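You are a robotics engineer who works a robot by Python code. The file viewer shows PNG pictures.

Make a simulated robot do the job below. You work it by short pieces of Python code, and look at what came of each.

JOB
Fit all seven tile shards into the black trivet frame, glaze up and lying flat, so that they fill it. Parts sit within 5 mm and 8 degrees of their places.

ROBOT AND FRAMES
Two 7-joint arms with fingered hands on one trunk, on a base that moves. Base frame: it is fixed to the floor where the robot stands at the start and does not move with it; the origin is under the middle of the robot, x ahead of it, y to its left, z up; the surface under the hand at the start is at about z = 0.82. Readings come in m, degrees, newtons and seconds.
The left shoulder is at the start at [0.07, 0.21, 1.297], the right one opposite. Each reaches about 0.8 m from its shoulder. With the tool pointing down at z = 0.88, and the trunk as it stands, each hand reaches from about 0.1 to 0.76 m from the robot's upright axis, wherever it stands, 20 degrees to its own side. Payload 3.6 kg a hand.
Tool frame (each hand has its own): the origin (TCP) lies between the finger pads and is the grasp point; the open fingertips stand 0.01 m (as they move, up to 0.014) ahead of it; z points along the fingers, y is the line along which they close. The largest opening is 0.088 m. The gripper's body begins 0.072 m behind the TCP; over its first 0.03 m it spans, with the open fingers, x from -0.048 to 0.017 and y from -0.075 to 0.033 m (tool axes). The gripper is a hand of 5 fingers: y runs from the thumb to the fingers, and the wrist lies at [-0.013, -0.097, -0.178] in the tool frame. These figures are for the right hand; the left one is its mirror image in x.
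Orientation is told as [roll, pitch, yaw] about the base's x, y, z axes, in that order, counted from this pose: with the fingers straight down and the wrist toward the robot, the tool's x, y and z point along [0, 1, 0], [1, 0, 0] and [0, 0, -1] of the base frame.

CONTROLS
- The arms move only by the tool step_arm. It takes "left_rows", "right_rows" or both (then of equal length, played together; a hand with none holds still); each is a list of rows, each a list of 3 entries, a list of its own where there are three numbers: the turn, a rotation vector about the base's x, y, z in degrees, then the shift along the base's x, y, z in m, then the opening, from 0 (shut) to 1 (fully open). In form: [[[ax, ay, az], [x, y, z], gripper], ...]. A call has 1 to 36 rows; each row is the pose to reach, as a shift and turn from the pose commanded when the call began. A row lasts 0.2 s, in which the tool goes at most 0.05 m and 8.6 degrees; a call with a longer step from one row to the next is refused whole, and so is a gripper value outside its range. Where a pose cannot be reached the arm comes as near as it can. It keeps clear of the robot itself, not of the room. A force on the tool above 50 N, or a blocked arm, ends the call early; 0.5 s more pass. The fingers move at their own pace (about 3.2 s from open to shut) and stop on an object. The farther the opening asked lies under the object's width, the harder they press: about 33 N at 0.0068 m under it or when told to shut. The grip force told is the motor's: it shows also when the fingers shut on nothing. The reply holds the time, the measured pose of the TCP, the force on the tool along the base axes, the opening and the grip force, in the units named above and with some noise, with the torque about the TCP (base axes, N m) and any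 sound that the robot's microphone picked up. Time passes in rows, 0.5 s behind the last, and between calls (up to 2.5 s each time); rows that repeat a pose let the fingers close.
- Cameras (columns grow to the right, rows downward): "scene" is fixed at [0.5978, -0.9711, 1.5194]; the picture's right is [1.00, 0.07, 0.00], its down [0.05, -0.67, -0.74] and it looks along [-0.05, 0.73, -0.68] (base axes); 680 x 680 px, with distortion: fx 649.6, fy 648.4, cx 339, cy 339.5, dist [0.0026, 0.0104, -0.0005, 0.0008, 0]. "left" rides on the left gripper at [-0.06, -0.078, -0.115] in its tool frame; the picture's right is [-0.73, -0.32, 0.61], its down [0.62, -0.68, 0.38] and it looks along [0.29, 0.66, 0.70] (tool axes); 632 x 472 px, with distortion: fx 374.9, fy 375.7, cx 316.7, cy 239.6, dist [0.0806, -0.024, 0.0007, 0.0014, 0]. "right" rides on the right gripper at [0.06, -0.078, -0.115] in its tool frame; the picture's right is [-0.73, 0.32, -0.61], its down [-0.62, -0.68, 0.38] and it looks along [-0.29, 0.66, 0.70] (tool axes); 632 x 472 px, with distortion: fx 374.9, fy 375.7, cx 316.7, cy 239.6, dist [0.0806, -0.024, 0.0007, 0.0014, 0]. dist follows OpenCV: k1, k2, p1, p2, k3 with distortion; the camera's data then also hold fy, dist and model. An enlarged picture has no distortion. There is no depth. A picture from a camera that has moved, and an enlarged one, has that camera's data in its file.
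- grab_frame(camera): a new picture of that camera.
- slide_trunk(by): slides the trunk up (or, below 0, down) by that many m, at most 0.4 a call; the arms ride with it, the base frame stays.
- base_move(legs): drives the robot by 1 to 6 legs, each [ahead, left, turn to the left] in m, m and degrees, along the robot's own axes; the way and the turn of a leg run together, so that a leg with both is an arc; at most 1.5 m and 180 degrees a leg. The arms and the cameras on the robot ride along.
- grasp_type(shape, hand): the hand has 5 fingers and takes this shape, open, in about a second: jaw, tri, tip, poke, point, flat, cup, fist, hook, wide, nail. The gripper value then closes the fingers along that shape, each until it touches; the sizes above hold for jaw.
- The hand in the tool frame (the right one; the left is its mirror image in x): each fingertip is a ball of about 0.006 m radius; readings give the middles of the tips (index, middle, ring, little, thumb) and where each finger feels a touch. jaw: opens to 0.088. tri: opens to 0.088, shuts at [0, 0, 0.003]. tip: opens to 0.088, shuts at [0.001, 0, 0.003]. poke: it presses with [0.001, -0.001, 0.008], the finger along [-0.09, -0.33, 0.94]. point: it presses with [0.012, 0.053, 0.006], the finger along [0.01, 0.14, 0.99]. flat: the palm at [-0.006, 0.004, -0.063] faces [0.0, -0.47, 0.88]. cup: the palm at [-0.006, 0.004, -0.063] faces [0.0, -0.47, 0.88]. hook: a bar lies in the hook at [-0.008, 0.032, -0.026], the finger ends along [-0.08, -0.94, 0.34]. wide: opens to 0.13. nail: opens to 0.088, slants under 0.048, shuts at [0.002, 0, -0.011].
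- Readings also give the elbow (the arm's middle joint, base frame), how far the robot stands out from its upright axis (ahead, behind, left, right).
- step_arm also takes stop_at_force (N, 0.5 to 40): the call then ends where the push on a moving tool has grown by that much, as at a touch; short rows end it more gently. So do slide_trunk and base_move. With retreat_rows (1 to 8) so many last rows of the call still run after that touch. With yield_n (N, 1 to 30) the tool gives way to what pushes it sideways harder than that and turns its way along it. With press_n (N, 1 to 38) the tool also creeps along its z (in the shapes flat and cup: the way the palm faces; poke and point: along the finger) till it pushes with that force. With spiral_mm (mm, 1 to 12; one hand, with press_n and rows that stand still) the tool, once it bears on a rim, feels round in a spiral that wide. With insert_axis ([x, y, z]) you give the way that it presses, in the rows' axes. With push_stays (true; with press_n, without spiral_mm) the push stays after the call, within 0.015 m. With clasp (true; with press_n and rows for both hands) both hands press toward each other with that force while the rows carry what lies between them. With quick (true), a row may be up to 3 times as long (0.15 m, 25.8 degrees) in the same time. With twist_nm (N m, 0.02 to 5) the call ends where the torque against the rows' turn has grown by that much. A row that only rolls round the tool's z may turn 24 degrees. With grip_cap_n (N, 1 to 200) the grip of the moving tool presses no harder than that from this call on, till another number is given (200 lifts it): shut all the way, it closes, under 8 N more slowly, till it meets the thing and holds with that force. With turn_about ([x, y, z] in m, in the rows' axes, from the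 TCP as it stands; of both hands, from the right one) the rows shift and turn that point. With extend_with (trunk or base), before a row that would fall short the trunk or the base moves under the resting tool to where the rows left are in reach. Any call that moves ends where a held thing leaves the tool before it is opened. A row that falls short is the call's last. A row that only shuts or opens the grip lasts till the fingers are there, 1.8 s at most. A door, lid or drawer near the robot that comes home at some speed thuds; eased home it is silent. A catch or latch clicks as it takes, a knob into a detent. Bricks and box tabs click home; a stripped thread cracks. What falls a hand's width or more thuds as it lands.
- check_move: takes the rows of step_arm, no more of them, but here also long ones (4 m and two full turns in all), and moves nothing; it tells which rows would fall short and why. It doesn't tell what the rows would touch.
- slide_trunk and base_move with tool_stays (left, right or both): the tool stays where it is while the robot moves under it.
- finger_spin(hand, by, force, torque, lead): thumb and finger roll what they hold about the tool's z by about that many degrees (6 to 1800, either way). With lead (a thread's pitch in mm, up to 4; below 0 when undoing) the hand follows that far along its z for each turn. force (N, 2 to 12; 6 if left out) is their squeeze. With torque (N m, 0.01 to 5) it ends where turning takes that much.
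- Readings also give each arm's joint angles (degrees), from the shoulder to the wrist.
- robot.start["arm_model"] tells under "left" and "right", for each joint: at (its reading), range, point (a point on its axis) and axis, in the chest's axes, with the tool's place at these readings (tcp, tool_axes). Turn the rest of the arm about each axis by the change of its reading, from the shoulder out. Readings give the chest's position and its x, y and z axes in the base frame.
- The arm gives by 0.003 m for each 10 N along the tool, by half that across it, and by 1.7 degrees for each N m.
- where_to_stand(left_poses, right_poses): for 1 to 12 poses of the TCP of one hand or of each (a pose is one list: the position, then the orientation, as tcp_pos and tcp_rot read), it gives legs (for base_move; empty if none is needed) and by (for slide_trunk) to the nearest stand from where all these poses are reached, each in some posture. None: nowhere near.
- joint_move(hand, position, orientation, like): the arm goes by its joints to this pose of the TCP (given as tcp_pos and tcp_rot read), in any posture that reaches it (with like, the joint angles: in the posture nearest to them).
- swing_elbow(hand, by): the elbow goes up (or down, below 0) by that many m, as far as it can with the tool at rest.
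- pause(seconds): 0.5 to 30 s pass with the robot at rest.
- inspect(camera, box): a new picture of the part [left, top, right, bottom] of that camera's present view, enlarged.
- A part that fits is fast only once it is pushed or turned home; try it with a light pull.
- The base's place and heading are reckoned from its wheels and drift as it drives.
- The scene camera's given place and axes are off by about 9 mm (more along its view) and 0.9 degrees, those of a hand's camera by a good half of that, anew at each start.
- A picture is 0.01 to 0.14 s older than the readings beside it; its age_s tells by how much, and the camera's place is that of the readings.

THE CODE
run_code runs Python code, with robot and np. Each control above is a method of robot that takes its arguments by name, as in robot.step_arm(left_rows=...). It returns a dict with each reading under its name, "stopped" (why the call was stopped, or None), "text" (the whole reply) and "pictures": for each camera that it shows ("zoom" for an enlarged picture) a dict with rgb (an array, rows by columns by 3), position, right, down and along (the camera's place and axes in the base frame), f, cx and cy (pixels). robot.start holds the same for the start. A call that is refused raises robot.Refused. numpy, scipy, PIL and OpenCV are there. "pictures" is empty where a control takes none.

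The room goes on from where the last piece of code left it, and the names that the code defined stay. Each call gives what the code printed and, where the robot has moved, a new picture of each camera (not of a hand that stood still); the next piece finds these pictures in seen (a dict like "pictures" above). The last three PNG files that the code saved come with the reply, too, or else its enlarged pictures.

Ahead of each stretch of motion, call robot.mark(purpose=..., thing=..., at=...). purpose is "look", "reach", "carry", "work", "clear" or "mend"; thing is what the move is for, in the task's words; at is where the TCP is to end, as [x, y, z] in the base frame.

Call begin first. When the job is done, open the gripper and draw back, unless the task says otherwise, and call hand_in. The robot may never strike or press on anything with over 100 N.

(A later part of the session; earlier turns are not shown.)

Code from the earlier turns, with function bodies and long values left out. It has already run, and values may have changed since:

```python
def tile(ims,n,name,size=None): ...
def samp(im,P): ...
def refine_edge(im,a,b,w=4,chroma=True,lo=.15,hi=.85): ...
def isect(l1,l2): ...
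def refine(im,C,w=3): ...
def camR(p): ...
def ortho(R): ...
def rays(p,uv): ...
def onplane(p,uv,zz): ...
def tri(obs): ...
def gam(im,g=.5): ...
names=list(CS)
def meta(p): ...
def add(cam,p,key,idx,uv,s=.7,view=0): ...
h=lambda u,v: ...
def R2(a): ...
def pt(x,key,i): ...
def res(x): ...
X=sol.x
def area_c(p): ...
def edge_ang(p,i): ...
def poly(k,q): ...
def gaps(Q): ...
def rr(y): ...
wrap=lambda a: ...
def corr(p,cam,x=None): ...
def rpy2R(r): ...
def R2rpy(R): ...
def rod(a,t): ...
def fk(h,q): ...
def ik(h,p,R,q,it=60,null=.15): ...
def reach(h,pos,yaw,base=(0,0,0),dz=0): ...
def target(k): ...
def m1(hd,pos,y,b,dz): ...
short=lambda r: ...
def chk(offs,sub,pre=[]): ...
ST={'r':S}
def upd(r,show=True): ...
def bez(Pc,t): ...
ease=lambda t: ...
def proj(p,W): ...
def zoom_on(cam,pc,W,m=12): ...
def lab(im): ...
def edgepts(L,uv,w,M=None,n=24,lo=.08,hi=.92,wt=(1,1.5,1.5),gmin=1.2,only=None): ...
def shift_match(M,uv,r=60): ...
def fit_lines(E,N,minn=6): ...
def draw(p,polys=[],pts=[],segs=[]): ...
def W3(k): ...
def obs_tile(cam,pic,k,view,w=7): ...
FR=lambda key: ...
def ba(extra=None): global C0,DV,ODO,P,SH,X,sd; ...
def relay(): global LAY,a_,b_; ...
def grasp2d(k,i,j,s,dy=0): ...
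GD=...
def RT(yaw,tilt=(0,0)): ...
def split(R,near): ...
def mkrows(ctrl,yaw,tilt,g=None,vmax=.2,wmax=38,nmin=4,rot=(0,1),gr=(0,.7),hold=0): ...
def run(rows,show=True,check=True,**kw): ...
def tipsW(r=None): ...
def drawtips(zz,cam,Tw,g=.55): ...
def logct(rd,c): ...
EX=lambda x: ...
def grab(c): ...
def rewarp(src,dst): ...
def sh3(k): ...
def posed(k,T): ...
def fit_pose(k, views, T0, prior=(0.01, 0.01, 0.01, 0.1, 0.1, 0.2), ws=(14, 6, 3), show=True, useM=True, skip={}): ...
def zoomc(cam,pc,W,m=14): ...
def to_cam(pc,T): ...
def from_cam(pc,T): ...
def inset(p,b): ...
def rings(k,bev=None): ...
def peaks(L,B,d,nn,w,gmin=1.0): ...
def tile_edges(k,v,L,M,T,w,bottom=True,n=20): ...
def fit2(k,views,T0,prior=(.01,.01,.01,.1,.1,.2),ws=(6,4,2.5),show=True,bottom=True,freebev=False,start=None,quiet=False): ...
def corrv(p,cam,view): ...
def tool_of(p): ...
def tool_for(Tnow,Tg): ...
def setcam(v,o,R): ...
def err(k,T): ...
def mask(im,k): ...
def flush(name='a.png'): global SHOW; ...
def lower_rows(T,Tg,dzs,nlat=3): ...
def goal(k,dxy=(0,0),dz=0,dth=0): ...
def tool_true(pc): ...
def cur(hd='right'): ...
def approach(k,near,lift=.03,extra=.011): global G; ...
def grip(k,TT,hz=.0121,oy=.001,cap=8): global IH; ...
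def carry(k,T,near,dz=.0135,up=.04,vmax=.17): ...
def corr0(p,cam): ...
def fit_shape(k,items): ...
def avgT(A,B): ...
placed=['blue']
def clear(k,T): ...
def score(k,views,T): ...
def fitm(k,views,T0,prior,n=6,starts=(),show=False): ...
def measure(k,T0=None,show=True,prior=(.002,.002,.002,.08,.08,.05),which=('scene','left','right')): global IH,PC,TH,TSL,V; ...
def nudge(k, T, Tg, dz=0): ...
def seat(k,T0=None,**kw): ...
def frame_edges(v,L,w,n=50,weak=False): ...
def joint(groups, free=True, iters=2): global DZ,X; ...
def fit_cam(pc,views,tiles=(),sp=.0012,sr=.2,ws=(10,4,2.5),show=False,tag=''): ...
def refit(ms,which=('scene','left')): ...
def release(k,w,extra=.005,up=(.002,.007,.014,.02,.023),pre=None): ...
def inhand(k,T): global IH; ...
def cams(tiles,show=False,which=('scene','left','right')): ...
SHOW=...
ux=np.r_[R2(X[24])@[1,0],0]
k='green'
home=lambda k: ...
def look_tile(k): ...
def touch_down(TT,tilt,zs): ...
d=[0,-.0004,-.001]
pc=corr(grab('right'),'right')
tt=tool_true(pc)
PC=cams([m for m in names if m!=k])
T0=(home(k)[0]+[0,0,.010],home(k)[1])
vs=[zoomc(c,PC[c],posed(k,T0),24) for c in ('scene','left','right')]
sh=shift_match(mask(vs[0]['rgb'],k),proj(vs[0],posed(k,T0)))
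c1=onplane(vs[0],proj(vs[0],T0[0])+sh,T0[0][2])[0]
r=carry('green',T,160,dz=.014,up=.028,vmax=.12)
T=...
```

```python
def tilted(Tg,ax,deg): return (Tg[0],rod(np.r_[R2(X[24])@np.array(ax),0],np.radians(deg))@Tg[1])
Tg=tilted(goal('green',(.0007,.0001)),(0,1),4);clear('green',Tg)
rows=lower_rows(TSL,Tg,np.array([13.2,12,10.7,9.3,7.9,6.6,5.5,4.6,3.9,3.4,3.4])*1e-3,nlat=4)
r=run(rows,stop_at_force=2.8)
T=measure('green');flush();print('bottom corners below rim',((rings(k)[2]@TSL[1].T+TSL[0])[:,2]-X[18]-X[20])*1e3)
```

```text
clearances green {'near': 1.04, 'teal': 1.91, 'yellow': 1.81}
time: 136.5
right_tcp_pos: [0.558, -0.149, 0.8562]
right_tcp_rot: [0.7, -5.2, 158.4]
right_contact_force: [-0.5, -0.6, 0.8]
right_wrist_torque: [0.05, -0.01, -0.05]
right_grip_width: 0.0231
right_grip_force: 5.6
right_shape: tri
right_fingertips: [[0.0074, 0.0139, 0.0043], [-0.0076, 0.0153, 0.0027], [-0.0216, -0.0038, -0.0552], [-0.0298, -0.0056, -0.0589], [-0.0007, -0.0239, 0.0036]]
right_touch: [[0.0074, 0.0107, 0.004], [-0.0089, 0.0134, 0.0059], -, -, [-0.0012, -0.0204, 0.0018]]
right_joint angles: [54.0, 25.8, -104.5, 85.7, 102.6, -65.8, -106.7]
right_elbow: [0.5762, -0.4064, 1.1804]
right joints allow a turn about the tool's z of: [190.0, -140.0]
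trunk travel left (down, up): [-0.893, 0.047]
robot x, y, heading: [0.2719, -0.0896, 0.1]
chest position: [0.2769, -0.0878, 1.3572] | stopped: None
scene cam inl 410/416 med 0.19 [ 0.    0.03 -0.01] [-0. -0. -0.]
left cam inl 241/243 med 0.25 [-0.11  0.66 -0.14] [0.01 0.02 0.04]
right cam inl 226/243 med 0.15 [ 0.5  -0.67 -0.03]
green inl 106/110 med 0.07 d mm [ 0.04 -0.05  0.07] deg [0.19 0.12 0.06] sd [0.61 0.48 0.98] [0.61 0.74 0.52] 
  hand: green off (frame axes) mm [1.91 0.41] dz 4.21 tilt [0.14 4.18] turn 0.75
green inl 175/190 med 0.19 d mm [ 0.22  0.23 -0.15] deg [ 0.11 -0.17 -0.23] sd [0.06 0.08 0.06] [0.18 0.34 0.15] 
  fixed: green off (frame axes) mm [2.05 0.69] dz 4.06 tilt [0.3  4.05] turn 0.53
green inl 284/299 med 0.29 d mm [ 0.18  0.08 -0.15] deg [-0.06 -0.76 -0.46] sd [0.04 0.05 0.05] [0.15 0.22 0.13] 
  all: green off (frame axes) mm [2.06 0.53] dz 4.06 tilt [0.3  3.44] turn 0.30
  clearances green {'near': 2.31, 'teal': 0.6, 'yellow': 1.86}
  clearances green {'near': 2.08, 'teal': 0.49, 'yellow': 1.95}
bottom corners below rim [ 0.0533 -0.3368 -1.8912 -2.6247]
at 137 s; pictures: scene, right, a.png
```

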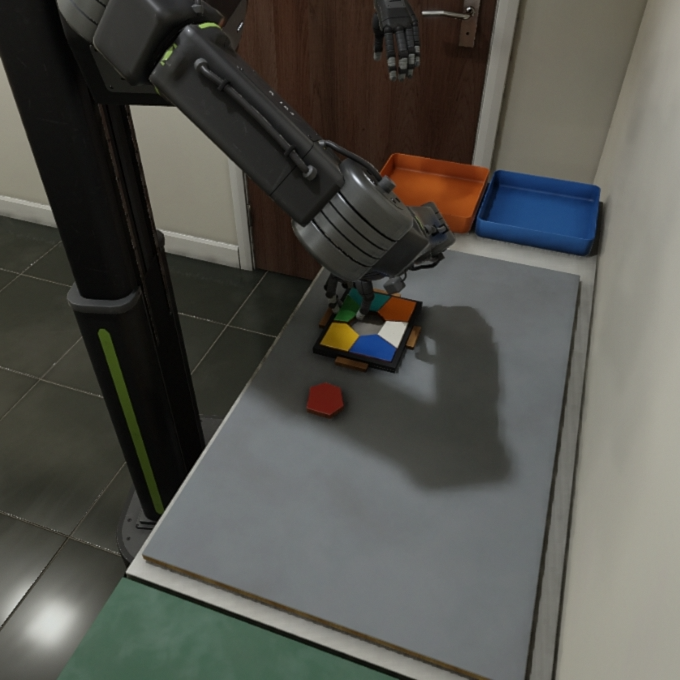

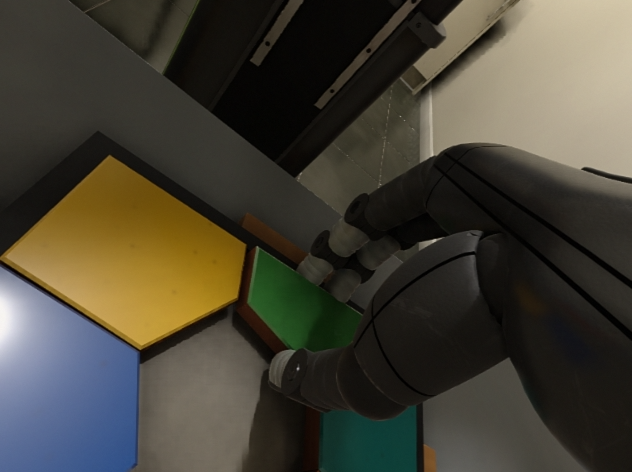

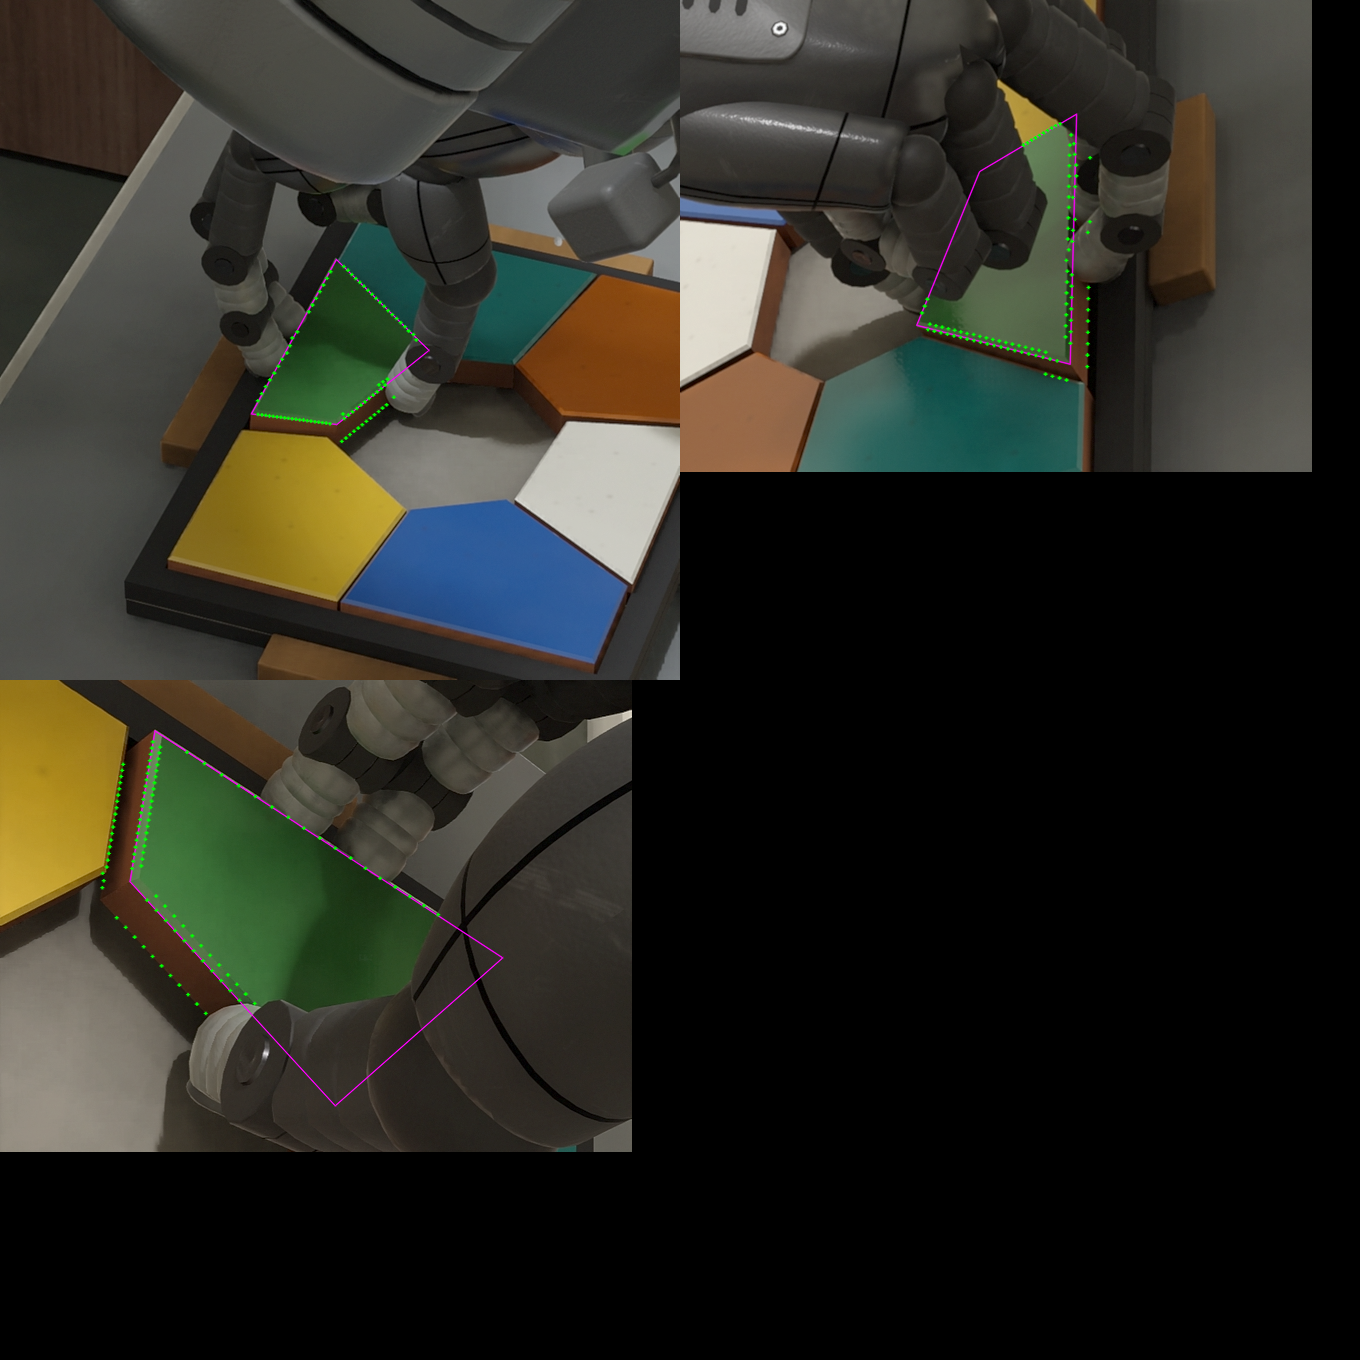

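```python
g=float((.0312+.007)/.088)
r=run([[[0,0,0],[0,0,.0006],g]]*3,check=False)
T=measure('green',goal('green',(.0012,.0005)));flush()
```

```text
time: 138.6
right_tcp_pos: [0.5577, -0.1479, 0.8562]
right_tcp_rot: [0.8, -5.2, 158.4]
right_contact_force: [0.4, 0.7, -0.2]
right_mean force: [-0.17, -0.22, -0.22]
right_wrist_torque: [0.01, -0.03, 0.02]
right_grip_width: 0.0383
right_grip_force: 0.1
right_shape: tri
right_fingertips: [[0.0068, 0.0253, 0.0035], [-0.007, 0.0248, 0.004], [-0.0204, -0.0062, -0.0471], [-0.0304, -0.0072, -0.051], [0.0005, -0.0258, 0.0034]]
right_joint angles: [54.0, 25.7, -104.5, 85.8, 102.6, -65.8, -106.5]
right_elbow: [0.5765, -0.4059, 1.1822]
right joints allow a turn about the tool's z of: [190.0, -140.0]
trunk travel left (down, up): [-0.893, 0.047]
robot x, y, heading: [0.2719, -0.0896, 0.1]
chest position: [0.2771, -0.0878, 1.3572] | stopped: None
scene cam inl 426/428 med 0.18 [ 0.    0.02 -0.01] [-0. -0. -0.]
left cam inl 232/233 med 0.22 [-0.11  0.72 -0.11] [0.01 0.02 0.04]
right cam inl 180/183 med 0.15 [-1.26 -0.75 -2.39]
green inl 99/100 med 0.06 d mm [-0.14  1.23 -0.63] deg [ 0.06 -0.32 -0.04] sd [0.67 0.51 1.08] [0.61 0.7  0.53] 
  hand: green off (frame axes) mm [0.74 1.64] dz -0.63 tilt [ 0.14 -0.29] turn -0.04
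green inl 188/196 med 0.16 d mm [ 0.56 -0.58  0.6 ] deg [-0.16  0.3   0.07] sd [0.05 0.08 0.06] [0.18 0.3  0.13] 
  fixed: green off (frame axes) mm [1.43 1.23] dz -0.04 tilt [-0.09 -0.05] turn 0.03
green inl 274/317 med 0.32 d mm [ 0.53 -0.43  0.68] deg [-0.15  0.38  0.13] sd [0.04 0.05 0.05] [0.16 0.22 0.12] 
  all: green off (frame axes) mm [1.36 1.37] dz 0.04 tilt [-0.1   0.04] turn 0.09
  clearances green {'near': 2.22, 'teal': 0.11, 'yellow': 2.75}
  clearances green {'near': 2.34, 'teal': 0.18, 'yellow': 2.62}
at 139 s; pictures: scene, right, a.png
```

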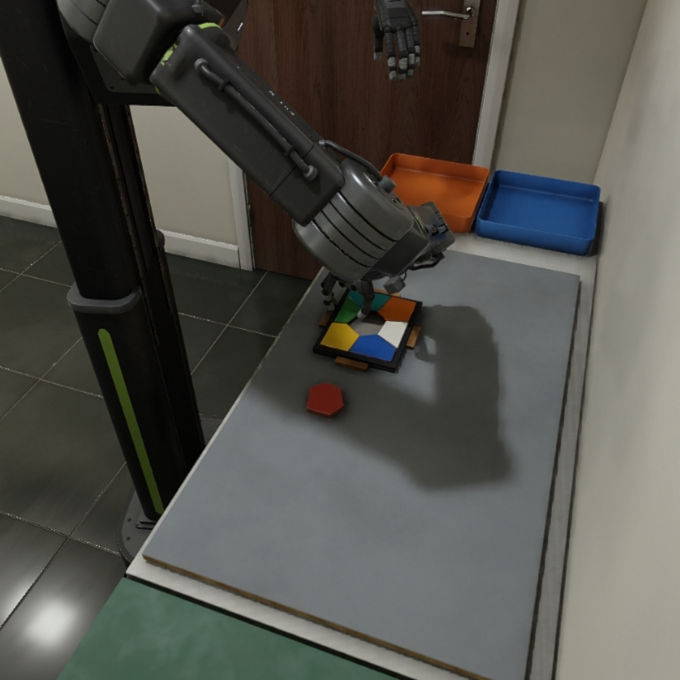

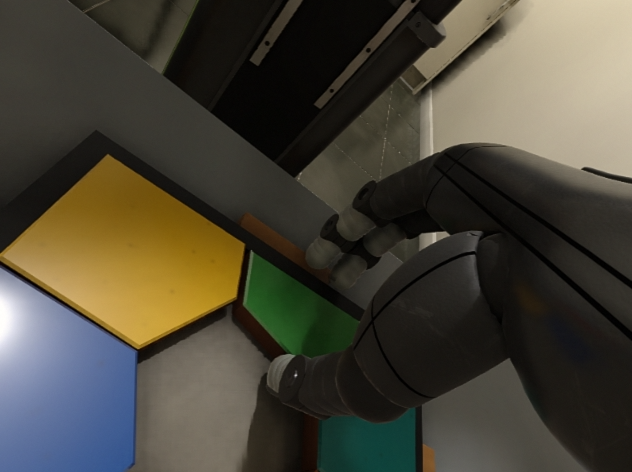

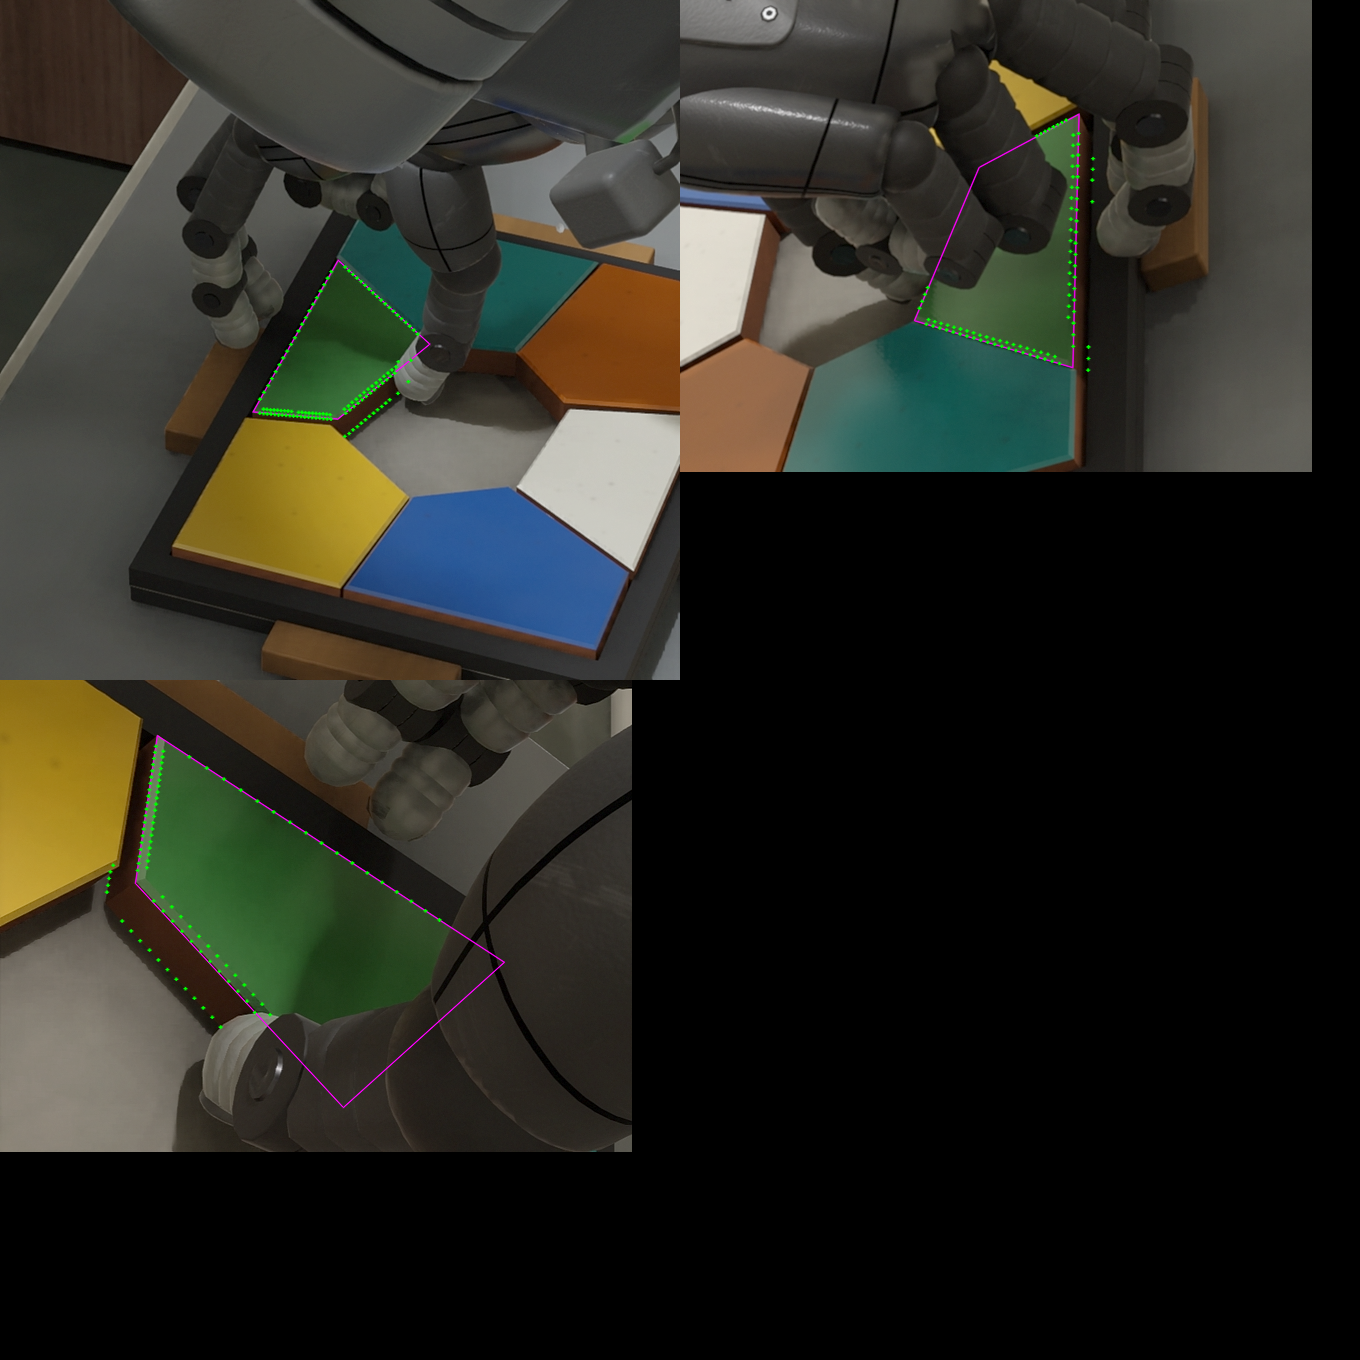

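```python
u=np.r_[R2(X[24])@[-1,-.12],0];p,R=cur()
rows=[[[0,0,0],(u*s*1e-3).tolist(),ST['g']] for s in (.7,1.6,2.5,3.3,4,4.6,5.1,5.5,5.5)]
robot.mark(purpose='work',thing='green tile shard',at=(p+rows[-1][1]).tolist())
r=run(rows,stop_at_force=2.8)
T=seat('green',goal('green',(-.0006,.001)));ST['held']=None;flush();clear('red',goal('red'))
```

```text
time: 140.6
right_tcp_pos: [0.5527, -0.1483, 0.8564]
right_tcp_rot: [0.8, -5.2, 158.4]
right_contact_force: [1.7, -0.7, -0.1]
right_wrist_torque: [-0.02, -0.01, 0.0]
right_grip_width: 0.0395
right_grip_force: 0.0
right_shape: tri
right_fingertips: [[0.0068, 0.0253, 0.0035], [-0.007, 0.0248, 0.004], [-0.0204, -0.0062, -0.0471], [-0.0311, -0.0076, -0.0526], [-0.0001, -0.0287, 0.0034]]
right_touch: [-, -, -, -, [-0.0021, -0.0229, 0.004]]
right_joint angles: [53.8, 26.2, -104.7, 87.1, 101.8, -65.2, -105.6]
right_elbow: [0.5752, -0.409, 1.1813]
right joints allow a turn about the tool's z of: [190.0, -140.0]
trunk travel left (down, up): [-0.893, 0.047]
robot x, y, heading: [0.2719, -0.0896, 0.1]
chest position: [0.2775, -0.088, 1.3572] | stopped: None
scene cam inl 423/424 med 0.18 [ 0.01  0.03 -0.01] [-0. -0. -0.]
left cam inl 242/244 med 0.20 [-0.04  0.69 -0.15] [0.02 0.01 0.04]
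right cam inl 217/224 med 0.14 [ 0.26 -0.89 -0.79]
green inl 90/102 med 0.08 d mm [-0.49  0.16 -0.14] deg [-0.19 -0.52  0.06] sd [0.61 0.47 1.03] [0.68 0.72 0.55] 
  hand: green off (frame axes) mm [-1.11  1.02] dz -0.14 tilt [-0.04 -0.55] turn 0.06
green inl 173/179 med 0.14 d mm [0.24 0.16 0.13] deg [ 0.17 -0.03 -0.02] sd [0.06 0.09 0.06] [0.19 0.31 0.14] 
  fixed: green off (frame axes) mm [-0.93  1.25] dz -0.01 tilt [ 0.13 -0.53] turn 0.04
green inl 255/277 med 0.39 d mm [ 0.17 -0.03  0.14] deg [ 0.08  0.   -0.2 ] sd [0.04 0.07 0.06] [0.19 0.22 0.13] 
  all: green off (frame axes) mm [-0.94  1.04] dz -0.01 tilt [ 0.04 -0.53] turn -0.14
  clearances green {'near': -0.06, 'teal': 1.72, 'yellow': 3.0}
  clearances green {'near': 0.05, 'teal': 1.51, 'yellow': 3.15}
green inl 181/183 med 0.22 d mm [-0.04 -0.05 -0.  ] deg [ 0.   -0.   -0.03] sd [0.05 0.07 0.01] [0.01 0.01 0.15] 
  flat: green off (frame axes) mm [-0.96  1.19] dz -0.00 tilt [ 0. -0.] turn -0.03
  clearances green {'near': -0.09, 'teal': 1.65, 'yellow': 3.12}
  clearances red {'blue': 1.34, 'teal': 1.57, 'yellow': 1.43, 'orange': 1.12, 'white': 1.99, 'green': 2.51}
at 141 s; pictures: scene, right, a.png
```

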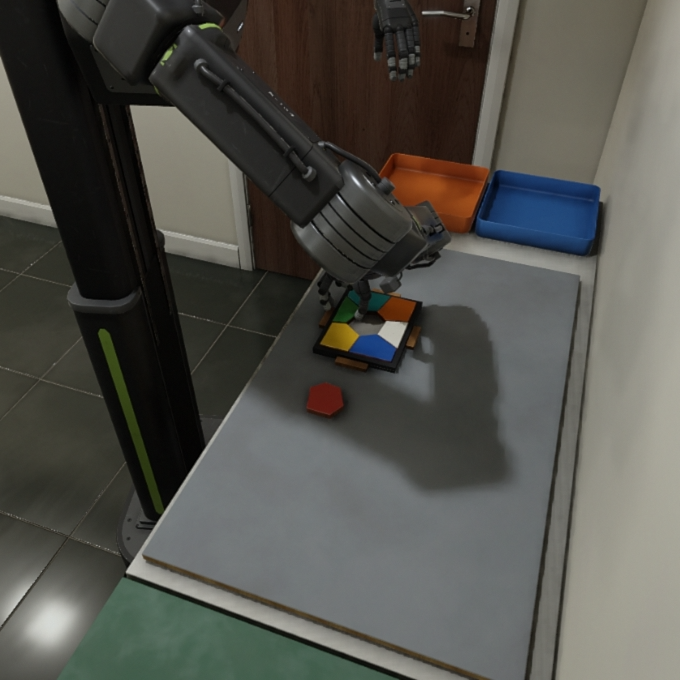

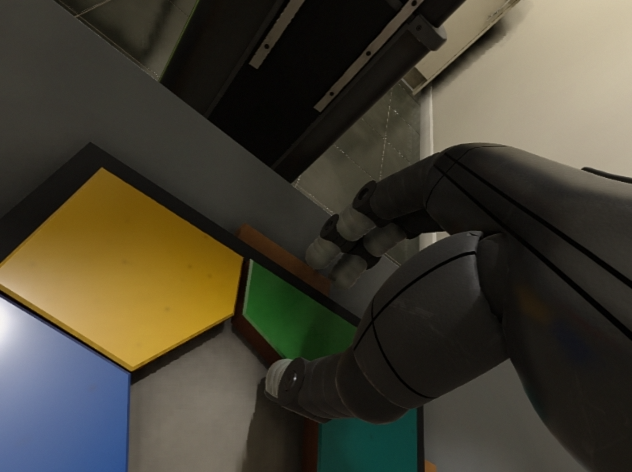

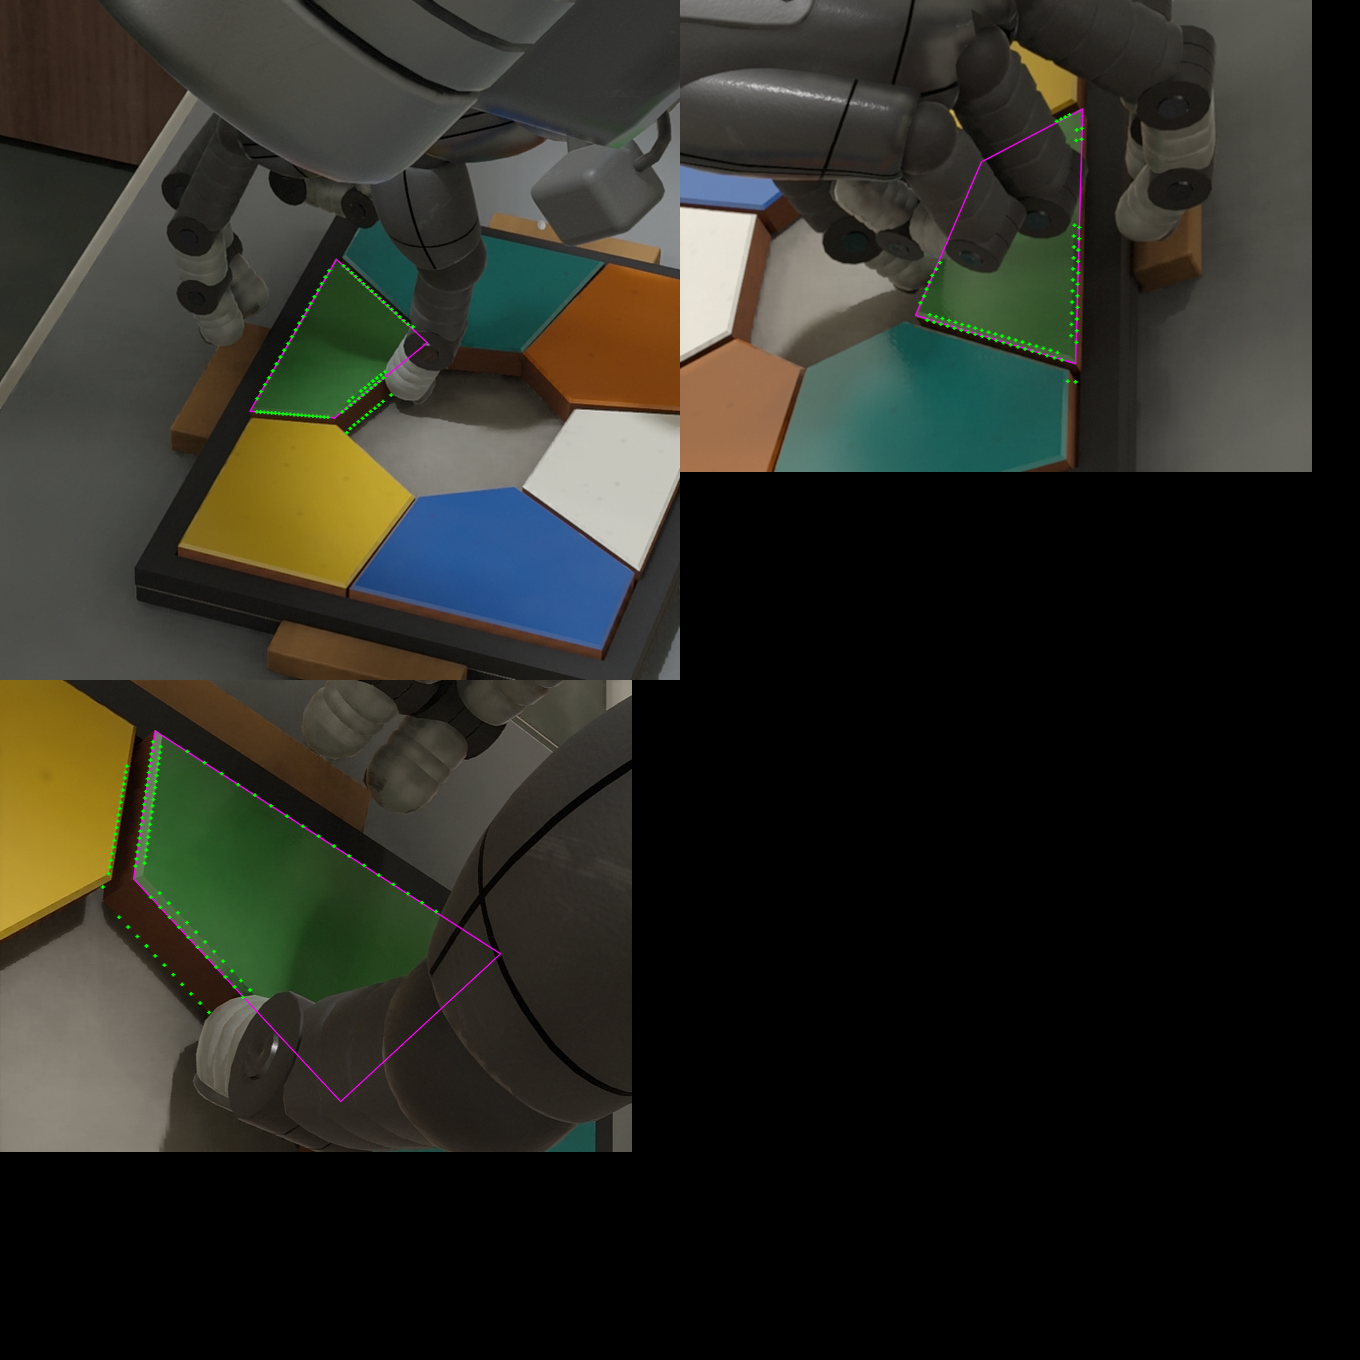

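```python
k='red'
for dy in (0,2): print(grasp2d(k,5,2,.012,dy)['info'])
GD['red']=(5,2,.0118,1);G=grasp2d(k,*GD[k]);print(G['info']);p,R=cur();tg=np.r_[G['c'],X[18]+.036]
b=p+.010*ux
rows=mkrows([b+[0,0,.004],b+[0,0,.03],b+[0,0,.055],p+(tg-p)*[.15,.15,0]+[0,0,.04],tg+[0,0,.03],tg],G['yaw'],(0,0),g=(G['w']+.011)/.088,hold=1,rot=(.28,1),gr=(.35,.8),nmin=20)
print(((ST['path']-p)*1e3).round(1)[:11])
robot.mark(purpose='reach',thing='red tile shard',at=[*G['c'],X[18]+.012]);r=run(rows)
TT=look_tile(k);print(TT[0]-np.r_[G['c'],X[18]],split(TT[1],G['yaw']));flush()
PC=cams([m for m in names],False,('scene','left'));refit(placed);clear('red',goal('red'))
```

```text
L 24.2 s 12.0 | thumb at 12.6 of 34.8, slope 4.8 | com off -1.7 | w 55.5 yaw 68.3
L 24.2 s 12.0 | thumb at 14.7 of 34.8, slope 2.8 | com off -0.7 | w 55.3 yaw 70.3
L 24.2 s 11.8 | thumb at 13.9 of 34.8, slope 3.8 | com off -1.0 | w 55.4 yaw 69.3
[[  0.    0.    0. ]
 [  0.3  -0.1   0.1]
 [  1.2  -0.3   0.7]
 [  2.5  -0.7   1.9]
 [  4.   -1.1   4.2]
 [  5.5  -1.7   8.1]
 [  6.8  -2.6  13.6]
 [  7.5  -4.3  20.3]
 [  7.4  -7.7  26.7]
 [  6.6 -13.5  32.3]
 [  5.1 -22.9  36.6]]
time: 145.9
right_tcp_pos: [0.5375, -0.3385, 0.8696]
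right_tcp_rot: [-0.1, 0.0, 68.9]
right_contact_force: [0.5, 0.2, -0.2]
right_wrist_torque: [0.02, 0.01, 0.01]
right_grip_width: 0.0665
right_grip_force: 0.0
right_shape: tri
right_fingertips: [[0.0065, 0.0394, 0.0041], [-0.0072, 0.0383, 0.0032], [-0.0204, -0.0062, -0.0471], [-0.0311, -0.0076, -0.0526], [0.0001, -0.0394, 0.0021]]
right_joint angles: [38.8, 75.2, -101.9, 113.3, 71.8, -8.6, -36.5]
right_elbow: [0.4077, -0.5856, 1.2696]
right joints allow a turn about the tool's z of: [0.0, 0.0]
trunk travel left (down, up): [-0.893, 0.047]
robot x, y, heading: [0.2719, -0.0896, 0.1]
chest position: [0.2759, -0.0899, 1.3576] | stopped: None
red inl 177/177 med 0.09 d mm [0.8  1.28 0.6 ] deg [-0.06 -0.05 -0.01] sd [0.1  0.09 0.2 ] [0.15 0.13 0.16] 
[-0.0007 -0.0015  0.0348] (np.float64(68.9750098158602), array([-0.116 ,  0.0111]))
scene cam inl 394/420 med 0.14 [ 0.01  0.01 -0.01] [-0. -0. -0.]
left cam inl 389/407 med 0.23 [-0.07  0.6   0.06] [-0.01 -0.01  0.  ]
  refit score 244 blue off (frame axes) mm [-0.27 -0.33] dz -0.01 tilt [-0.  0.] turn 0.14
  refit score 251 teal off (frame axes) mm [0.6  0.67] dz 0.00 tilt [ 0. -0.] turn -0.06
  refit score 217 yellow off (frame axes) mm [ 0.19 -0.46] dz -0.00 tilt [-0.  0.] turn -0.29
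  refit score 250 orange off (frame axes) mm [-0.05  0.26] dz -0.01 tilt [ 0. -0.] turn -1.21
  refit score 222 white off (frame axes) mm [ 0.78 -0.64] dz -0.00 tilt [-0. -0.] turn -0.06
  refit score 187 green off (frame axes) mm [-0.37  1.17] dz -0.00 tilt [0. 0.] turn 0.41
  clearances red {'blue': 1.31, 'teal': 1.69, 'yellow': 1.37, 'orange': 1.12, 'white': 2.0, 'green': 1.78}
at 146 s; pictures: scene, right, a.png
```

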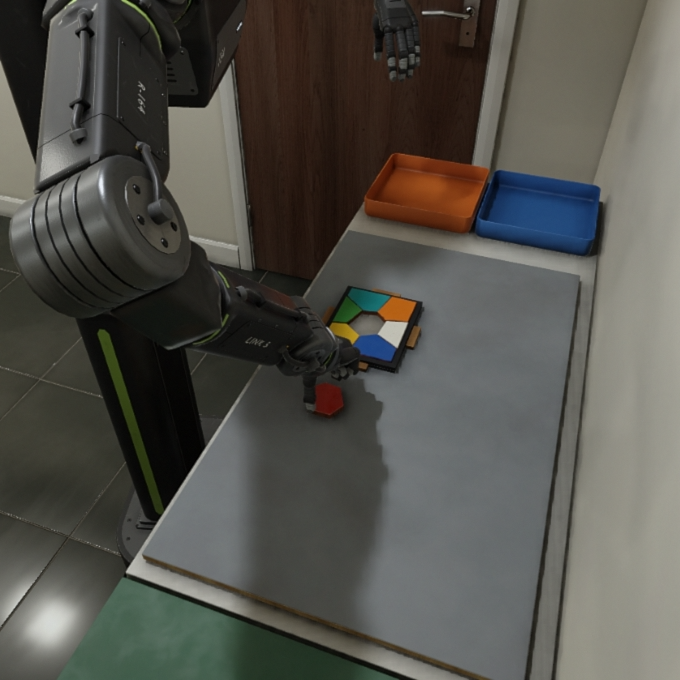

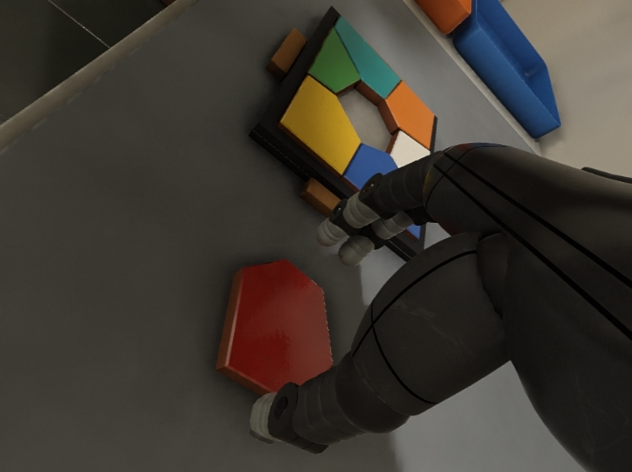

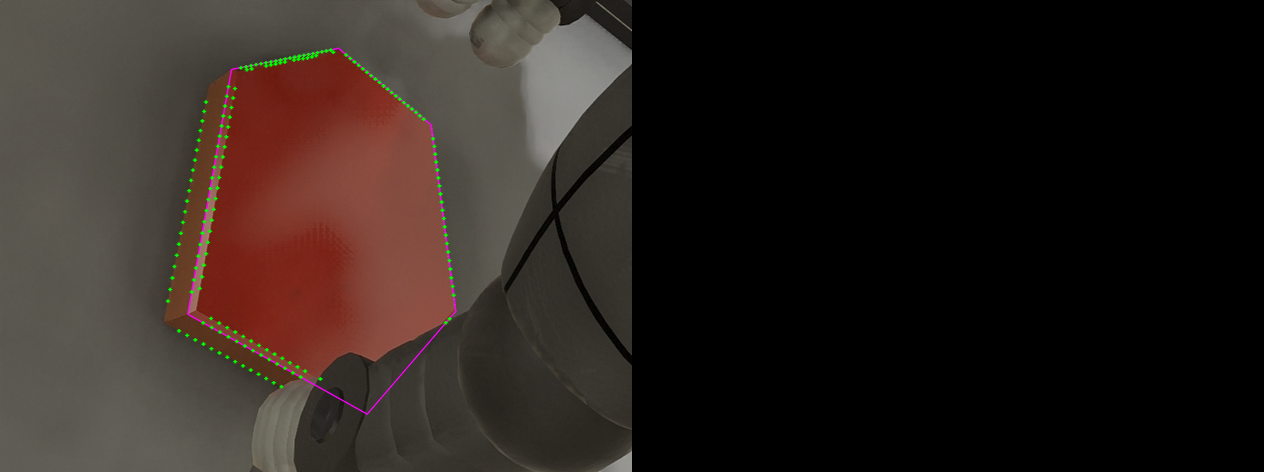

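```python
p,R=cur();dt=np.r_[target('red')[0],0]-np.r_[p[:2],0]
c=robot.check_move(right_rows=[[[0,0,0],[0,.001,-.023],.7],[[0,0,0],[0,.001,.01],.7],[[0,0,-33],(dt+[0,0,.01]).tolist(),.7],[[0,0,-33],(dt+[0,0,-.008]).tolist(),.7]]);print(short(c))
if 'every row' in c['text']:
    T=grip('red',TT,hz=.0119,oy=0);ST['held']='red';T=inhand('red',T);flush()
    tt=tool_true(corr(grab('right'),'right'));print('tile in tool',tt[1].T@(T[0]-tt[0]))
```

```text
every row is in reach
time: 149.4
right_tcp_pos: [0.5398, -0.3359, 0.8468]
right_tcp_rot: [0.1, 0.0, 69.5]
right_contact_force: [-0.3, -0.8, 0.2]
right_mean force: [0.07, -0.42, -0.04]
right_wrist_torque: [0.03, -0.02, -0.02]
right_grip_width: 0.0505
right_grip_force: 8.1
right_shape: tri
right_fingertips: [[0.0087, 0.0316, 0.0034], [-0.0076, 0.0304, 0.0028], [-0.0207, -0.0068, -0.0517], [-0.0303, -0.0057, -0.0574], [-0.0006, -0.0319, 0.0026]]
right_touch: [[0.0091, 0.0275, 0.003], [-0.0073, 0.0271, 0.0033], -, -, [-0.0001, -0.0274, 0.0022]]
right_joint angles: [40.1, 71.5, -105.5, 108.6, 77.9, -5.9, -42.5]
right_elbow: [0.4198, -0.5806, 1.2583]
right joints allow a turn about the tool's z of: [0.0, 0.0]
trunk travel left (down, up): [-0.893, 0.047]
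robot x, y, heading: [0.2719, -0.0896, 0.1]
chest position: [0.2761, -0.0899, 1.3576] | stopped: None
red inl 52/95 med 1.03 d mm [ 1.32  1.62 -0.26] deg [-0.04  0.08  1.62] sd [0.19 0.18 0.29] [0.16 0.16 0.39]
red inl 121/128 med 0.12 d mm [0.29 1.22 0.4 ] deg [-0.18 -0.21 -0.4 ] sd [0.24 0.2  0.4 ] [0.31 0.27 0.23] 
red inl 119/123 med 0.10 d mm [0.27 1.21 0.4 ] deg [-0.09 -0.13 -0.37] sd [0.19 0.16 0.31] [0.23 0.21 0.21] 
tile in tool [-0.0002 -0.0008  0.004 ]
at 149 s; pictures: scene, right, a.png
```

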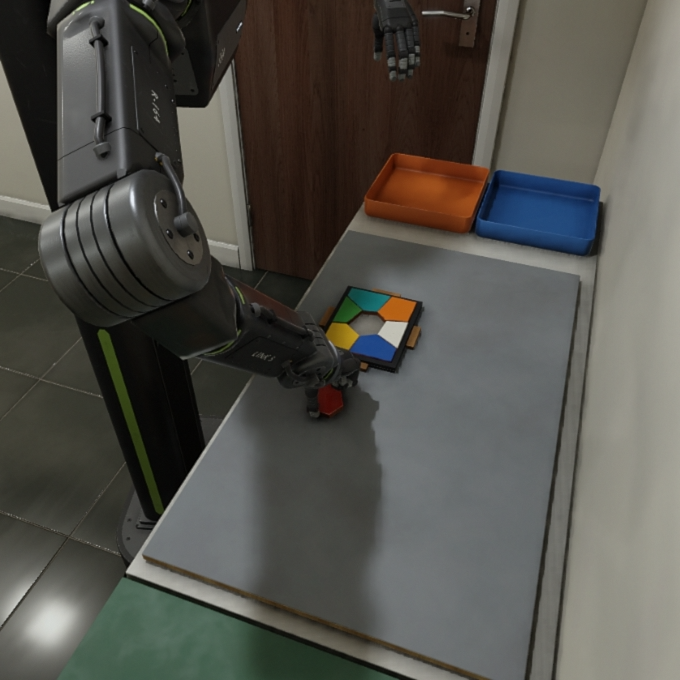

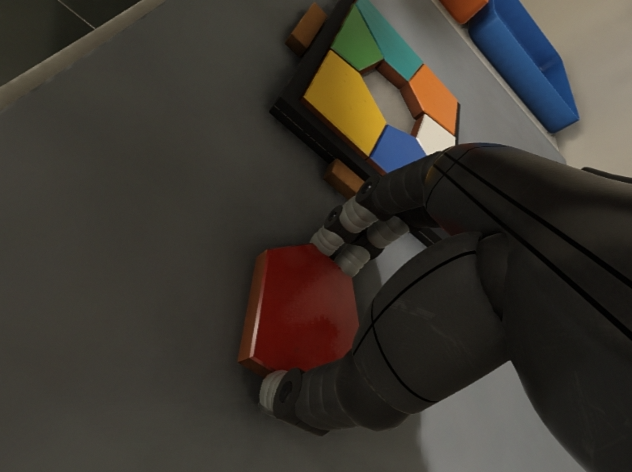

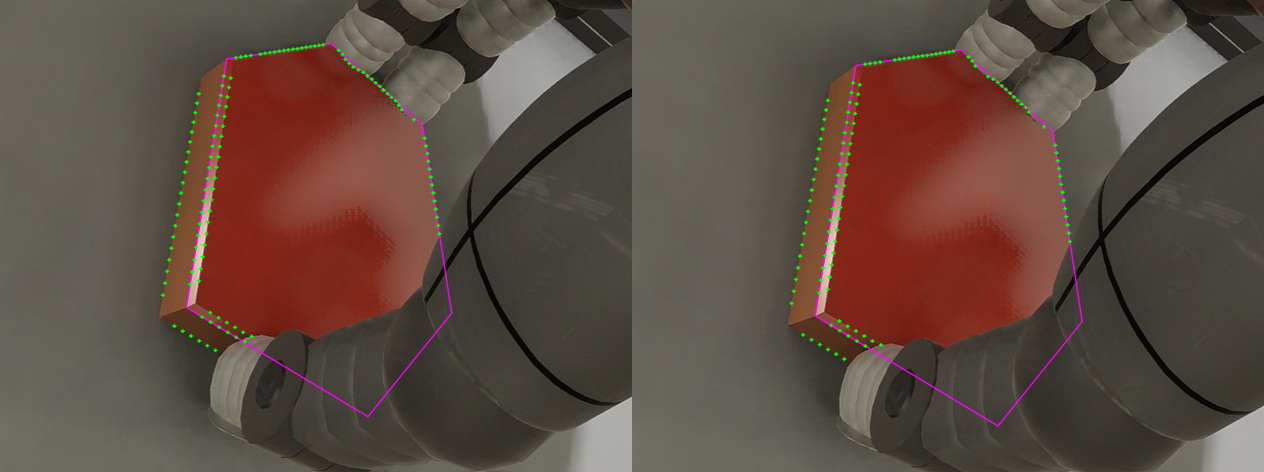

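```python
r=carry('red',T,37,dz=.015,up=.05,vmax=.11)
if not r['stopped']:
    T=measure('red');flush()
```

```text
[ 0.593  -0.1737  0.8675] 36.33005879041792 [-0.0719  0.1793]
20
time: 153.7
right_tcp_pos: [0.5925, -0.1739, 0.8679]
right_tcp_rot: [-0.1, 0.2, 36.4]
right_contact_force: [-1.3, -0.3, -0.8]
right_wrist_torque: [-0.02, -0.01, 0.01]
right_grip_width: 0.0505
right_grip_force: 8.4
right_shape: tri
right_fingertips: [[0.0077, 0.0311, 0.0035], [-0.0076, 0.0304, 0.0028], [-0.0212, -0.0048, -0.0552], [-0.0317, -0.0054, -0.0588], [-0.0006, -0.0319, 0.0026]]
right_touch: [[0.0084, 0.0284, 0.0025], [-0.0067, 0.0264, 0.0035], -, -, [0.0002, -0.0274, 0.0021]]
right_joint angles: [3.7, 42.1, -59.0, 117.0, 3.9, -49.3, 34.2]
right_elbow: [0.3783, -0.4888, 1.1138]
right joints allow a turn about the tool's z of: [80.0, -260.0]
trunk travel left (down, up): [-0.893, 0.047]
robot x, y, heading: [0.2719, -0.0896, 0.1]
chest position: [0.2758, -0.0886, 1.3572] | stopped: None
scene cam inl 299/304 med 0.15 [ 0.02  0.05 -0.01] [-0. -0. -0.]
left cam inl 276/279 med 0.27 [-0.04  0.98 -0.  ] [-0.01  0.    0.01]
right cam inl 360/368 med 0.16 [-1.02 -0.8  -0.72]
red inl 121/126 med 0.08 d mm [-0.   -0.05 -0.01] deg [-0.3  -0.04  0.03] sd [0.37 0.07 0.49] [0.3  0.39 0.25] 
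  hand: red off (frame axes) mm [-1.12 -0.76] dz 14.41 tilt [-0.6  -0.09] turn 0.02
red inl 347/362 med 0.11 d mm [ 0.04  0.11 -0.17] deg [0.15 0.02 0.02] sd [0.05 0.06 0.04] [0.1  0.17 0.17] 
  fixed: red off (frame axes) mm [-1.11 -0.64] dz 14.25 tilt [-0.46 -0.02] turn 0.04
red inl 471/487 med 0.21 d mm [ 0.08  0.07 -0.15] deg [ 0.14 -0.01  0.07] sd [0.04 0.04 0.04] [0.09 0.13 0.15] 
  all: red off (frame axes) mm [-1.06 -0.67] dz 14.26 tilt [-0.46 -0.06] turn 0.10
  clearances red {'blue': 1.2, 'teal': 2.2, 'yellow': 0.14, 'orange': 2.35, 'white': 2.93, 'green': 1.06}
  clearances red {'blue': 1.23, 'teal': 2.18, 'yellow': 0.14, 'orange': 2.37, 'white': 3.0, 'green': 0.99}
at 154 s; pictures: scene, right, a.png
```

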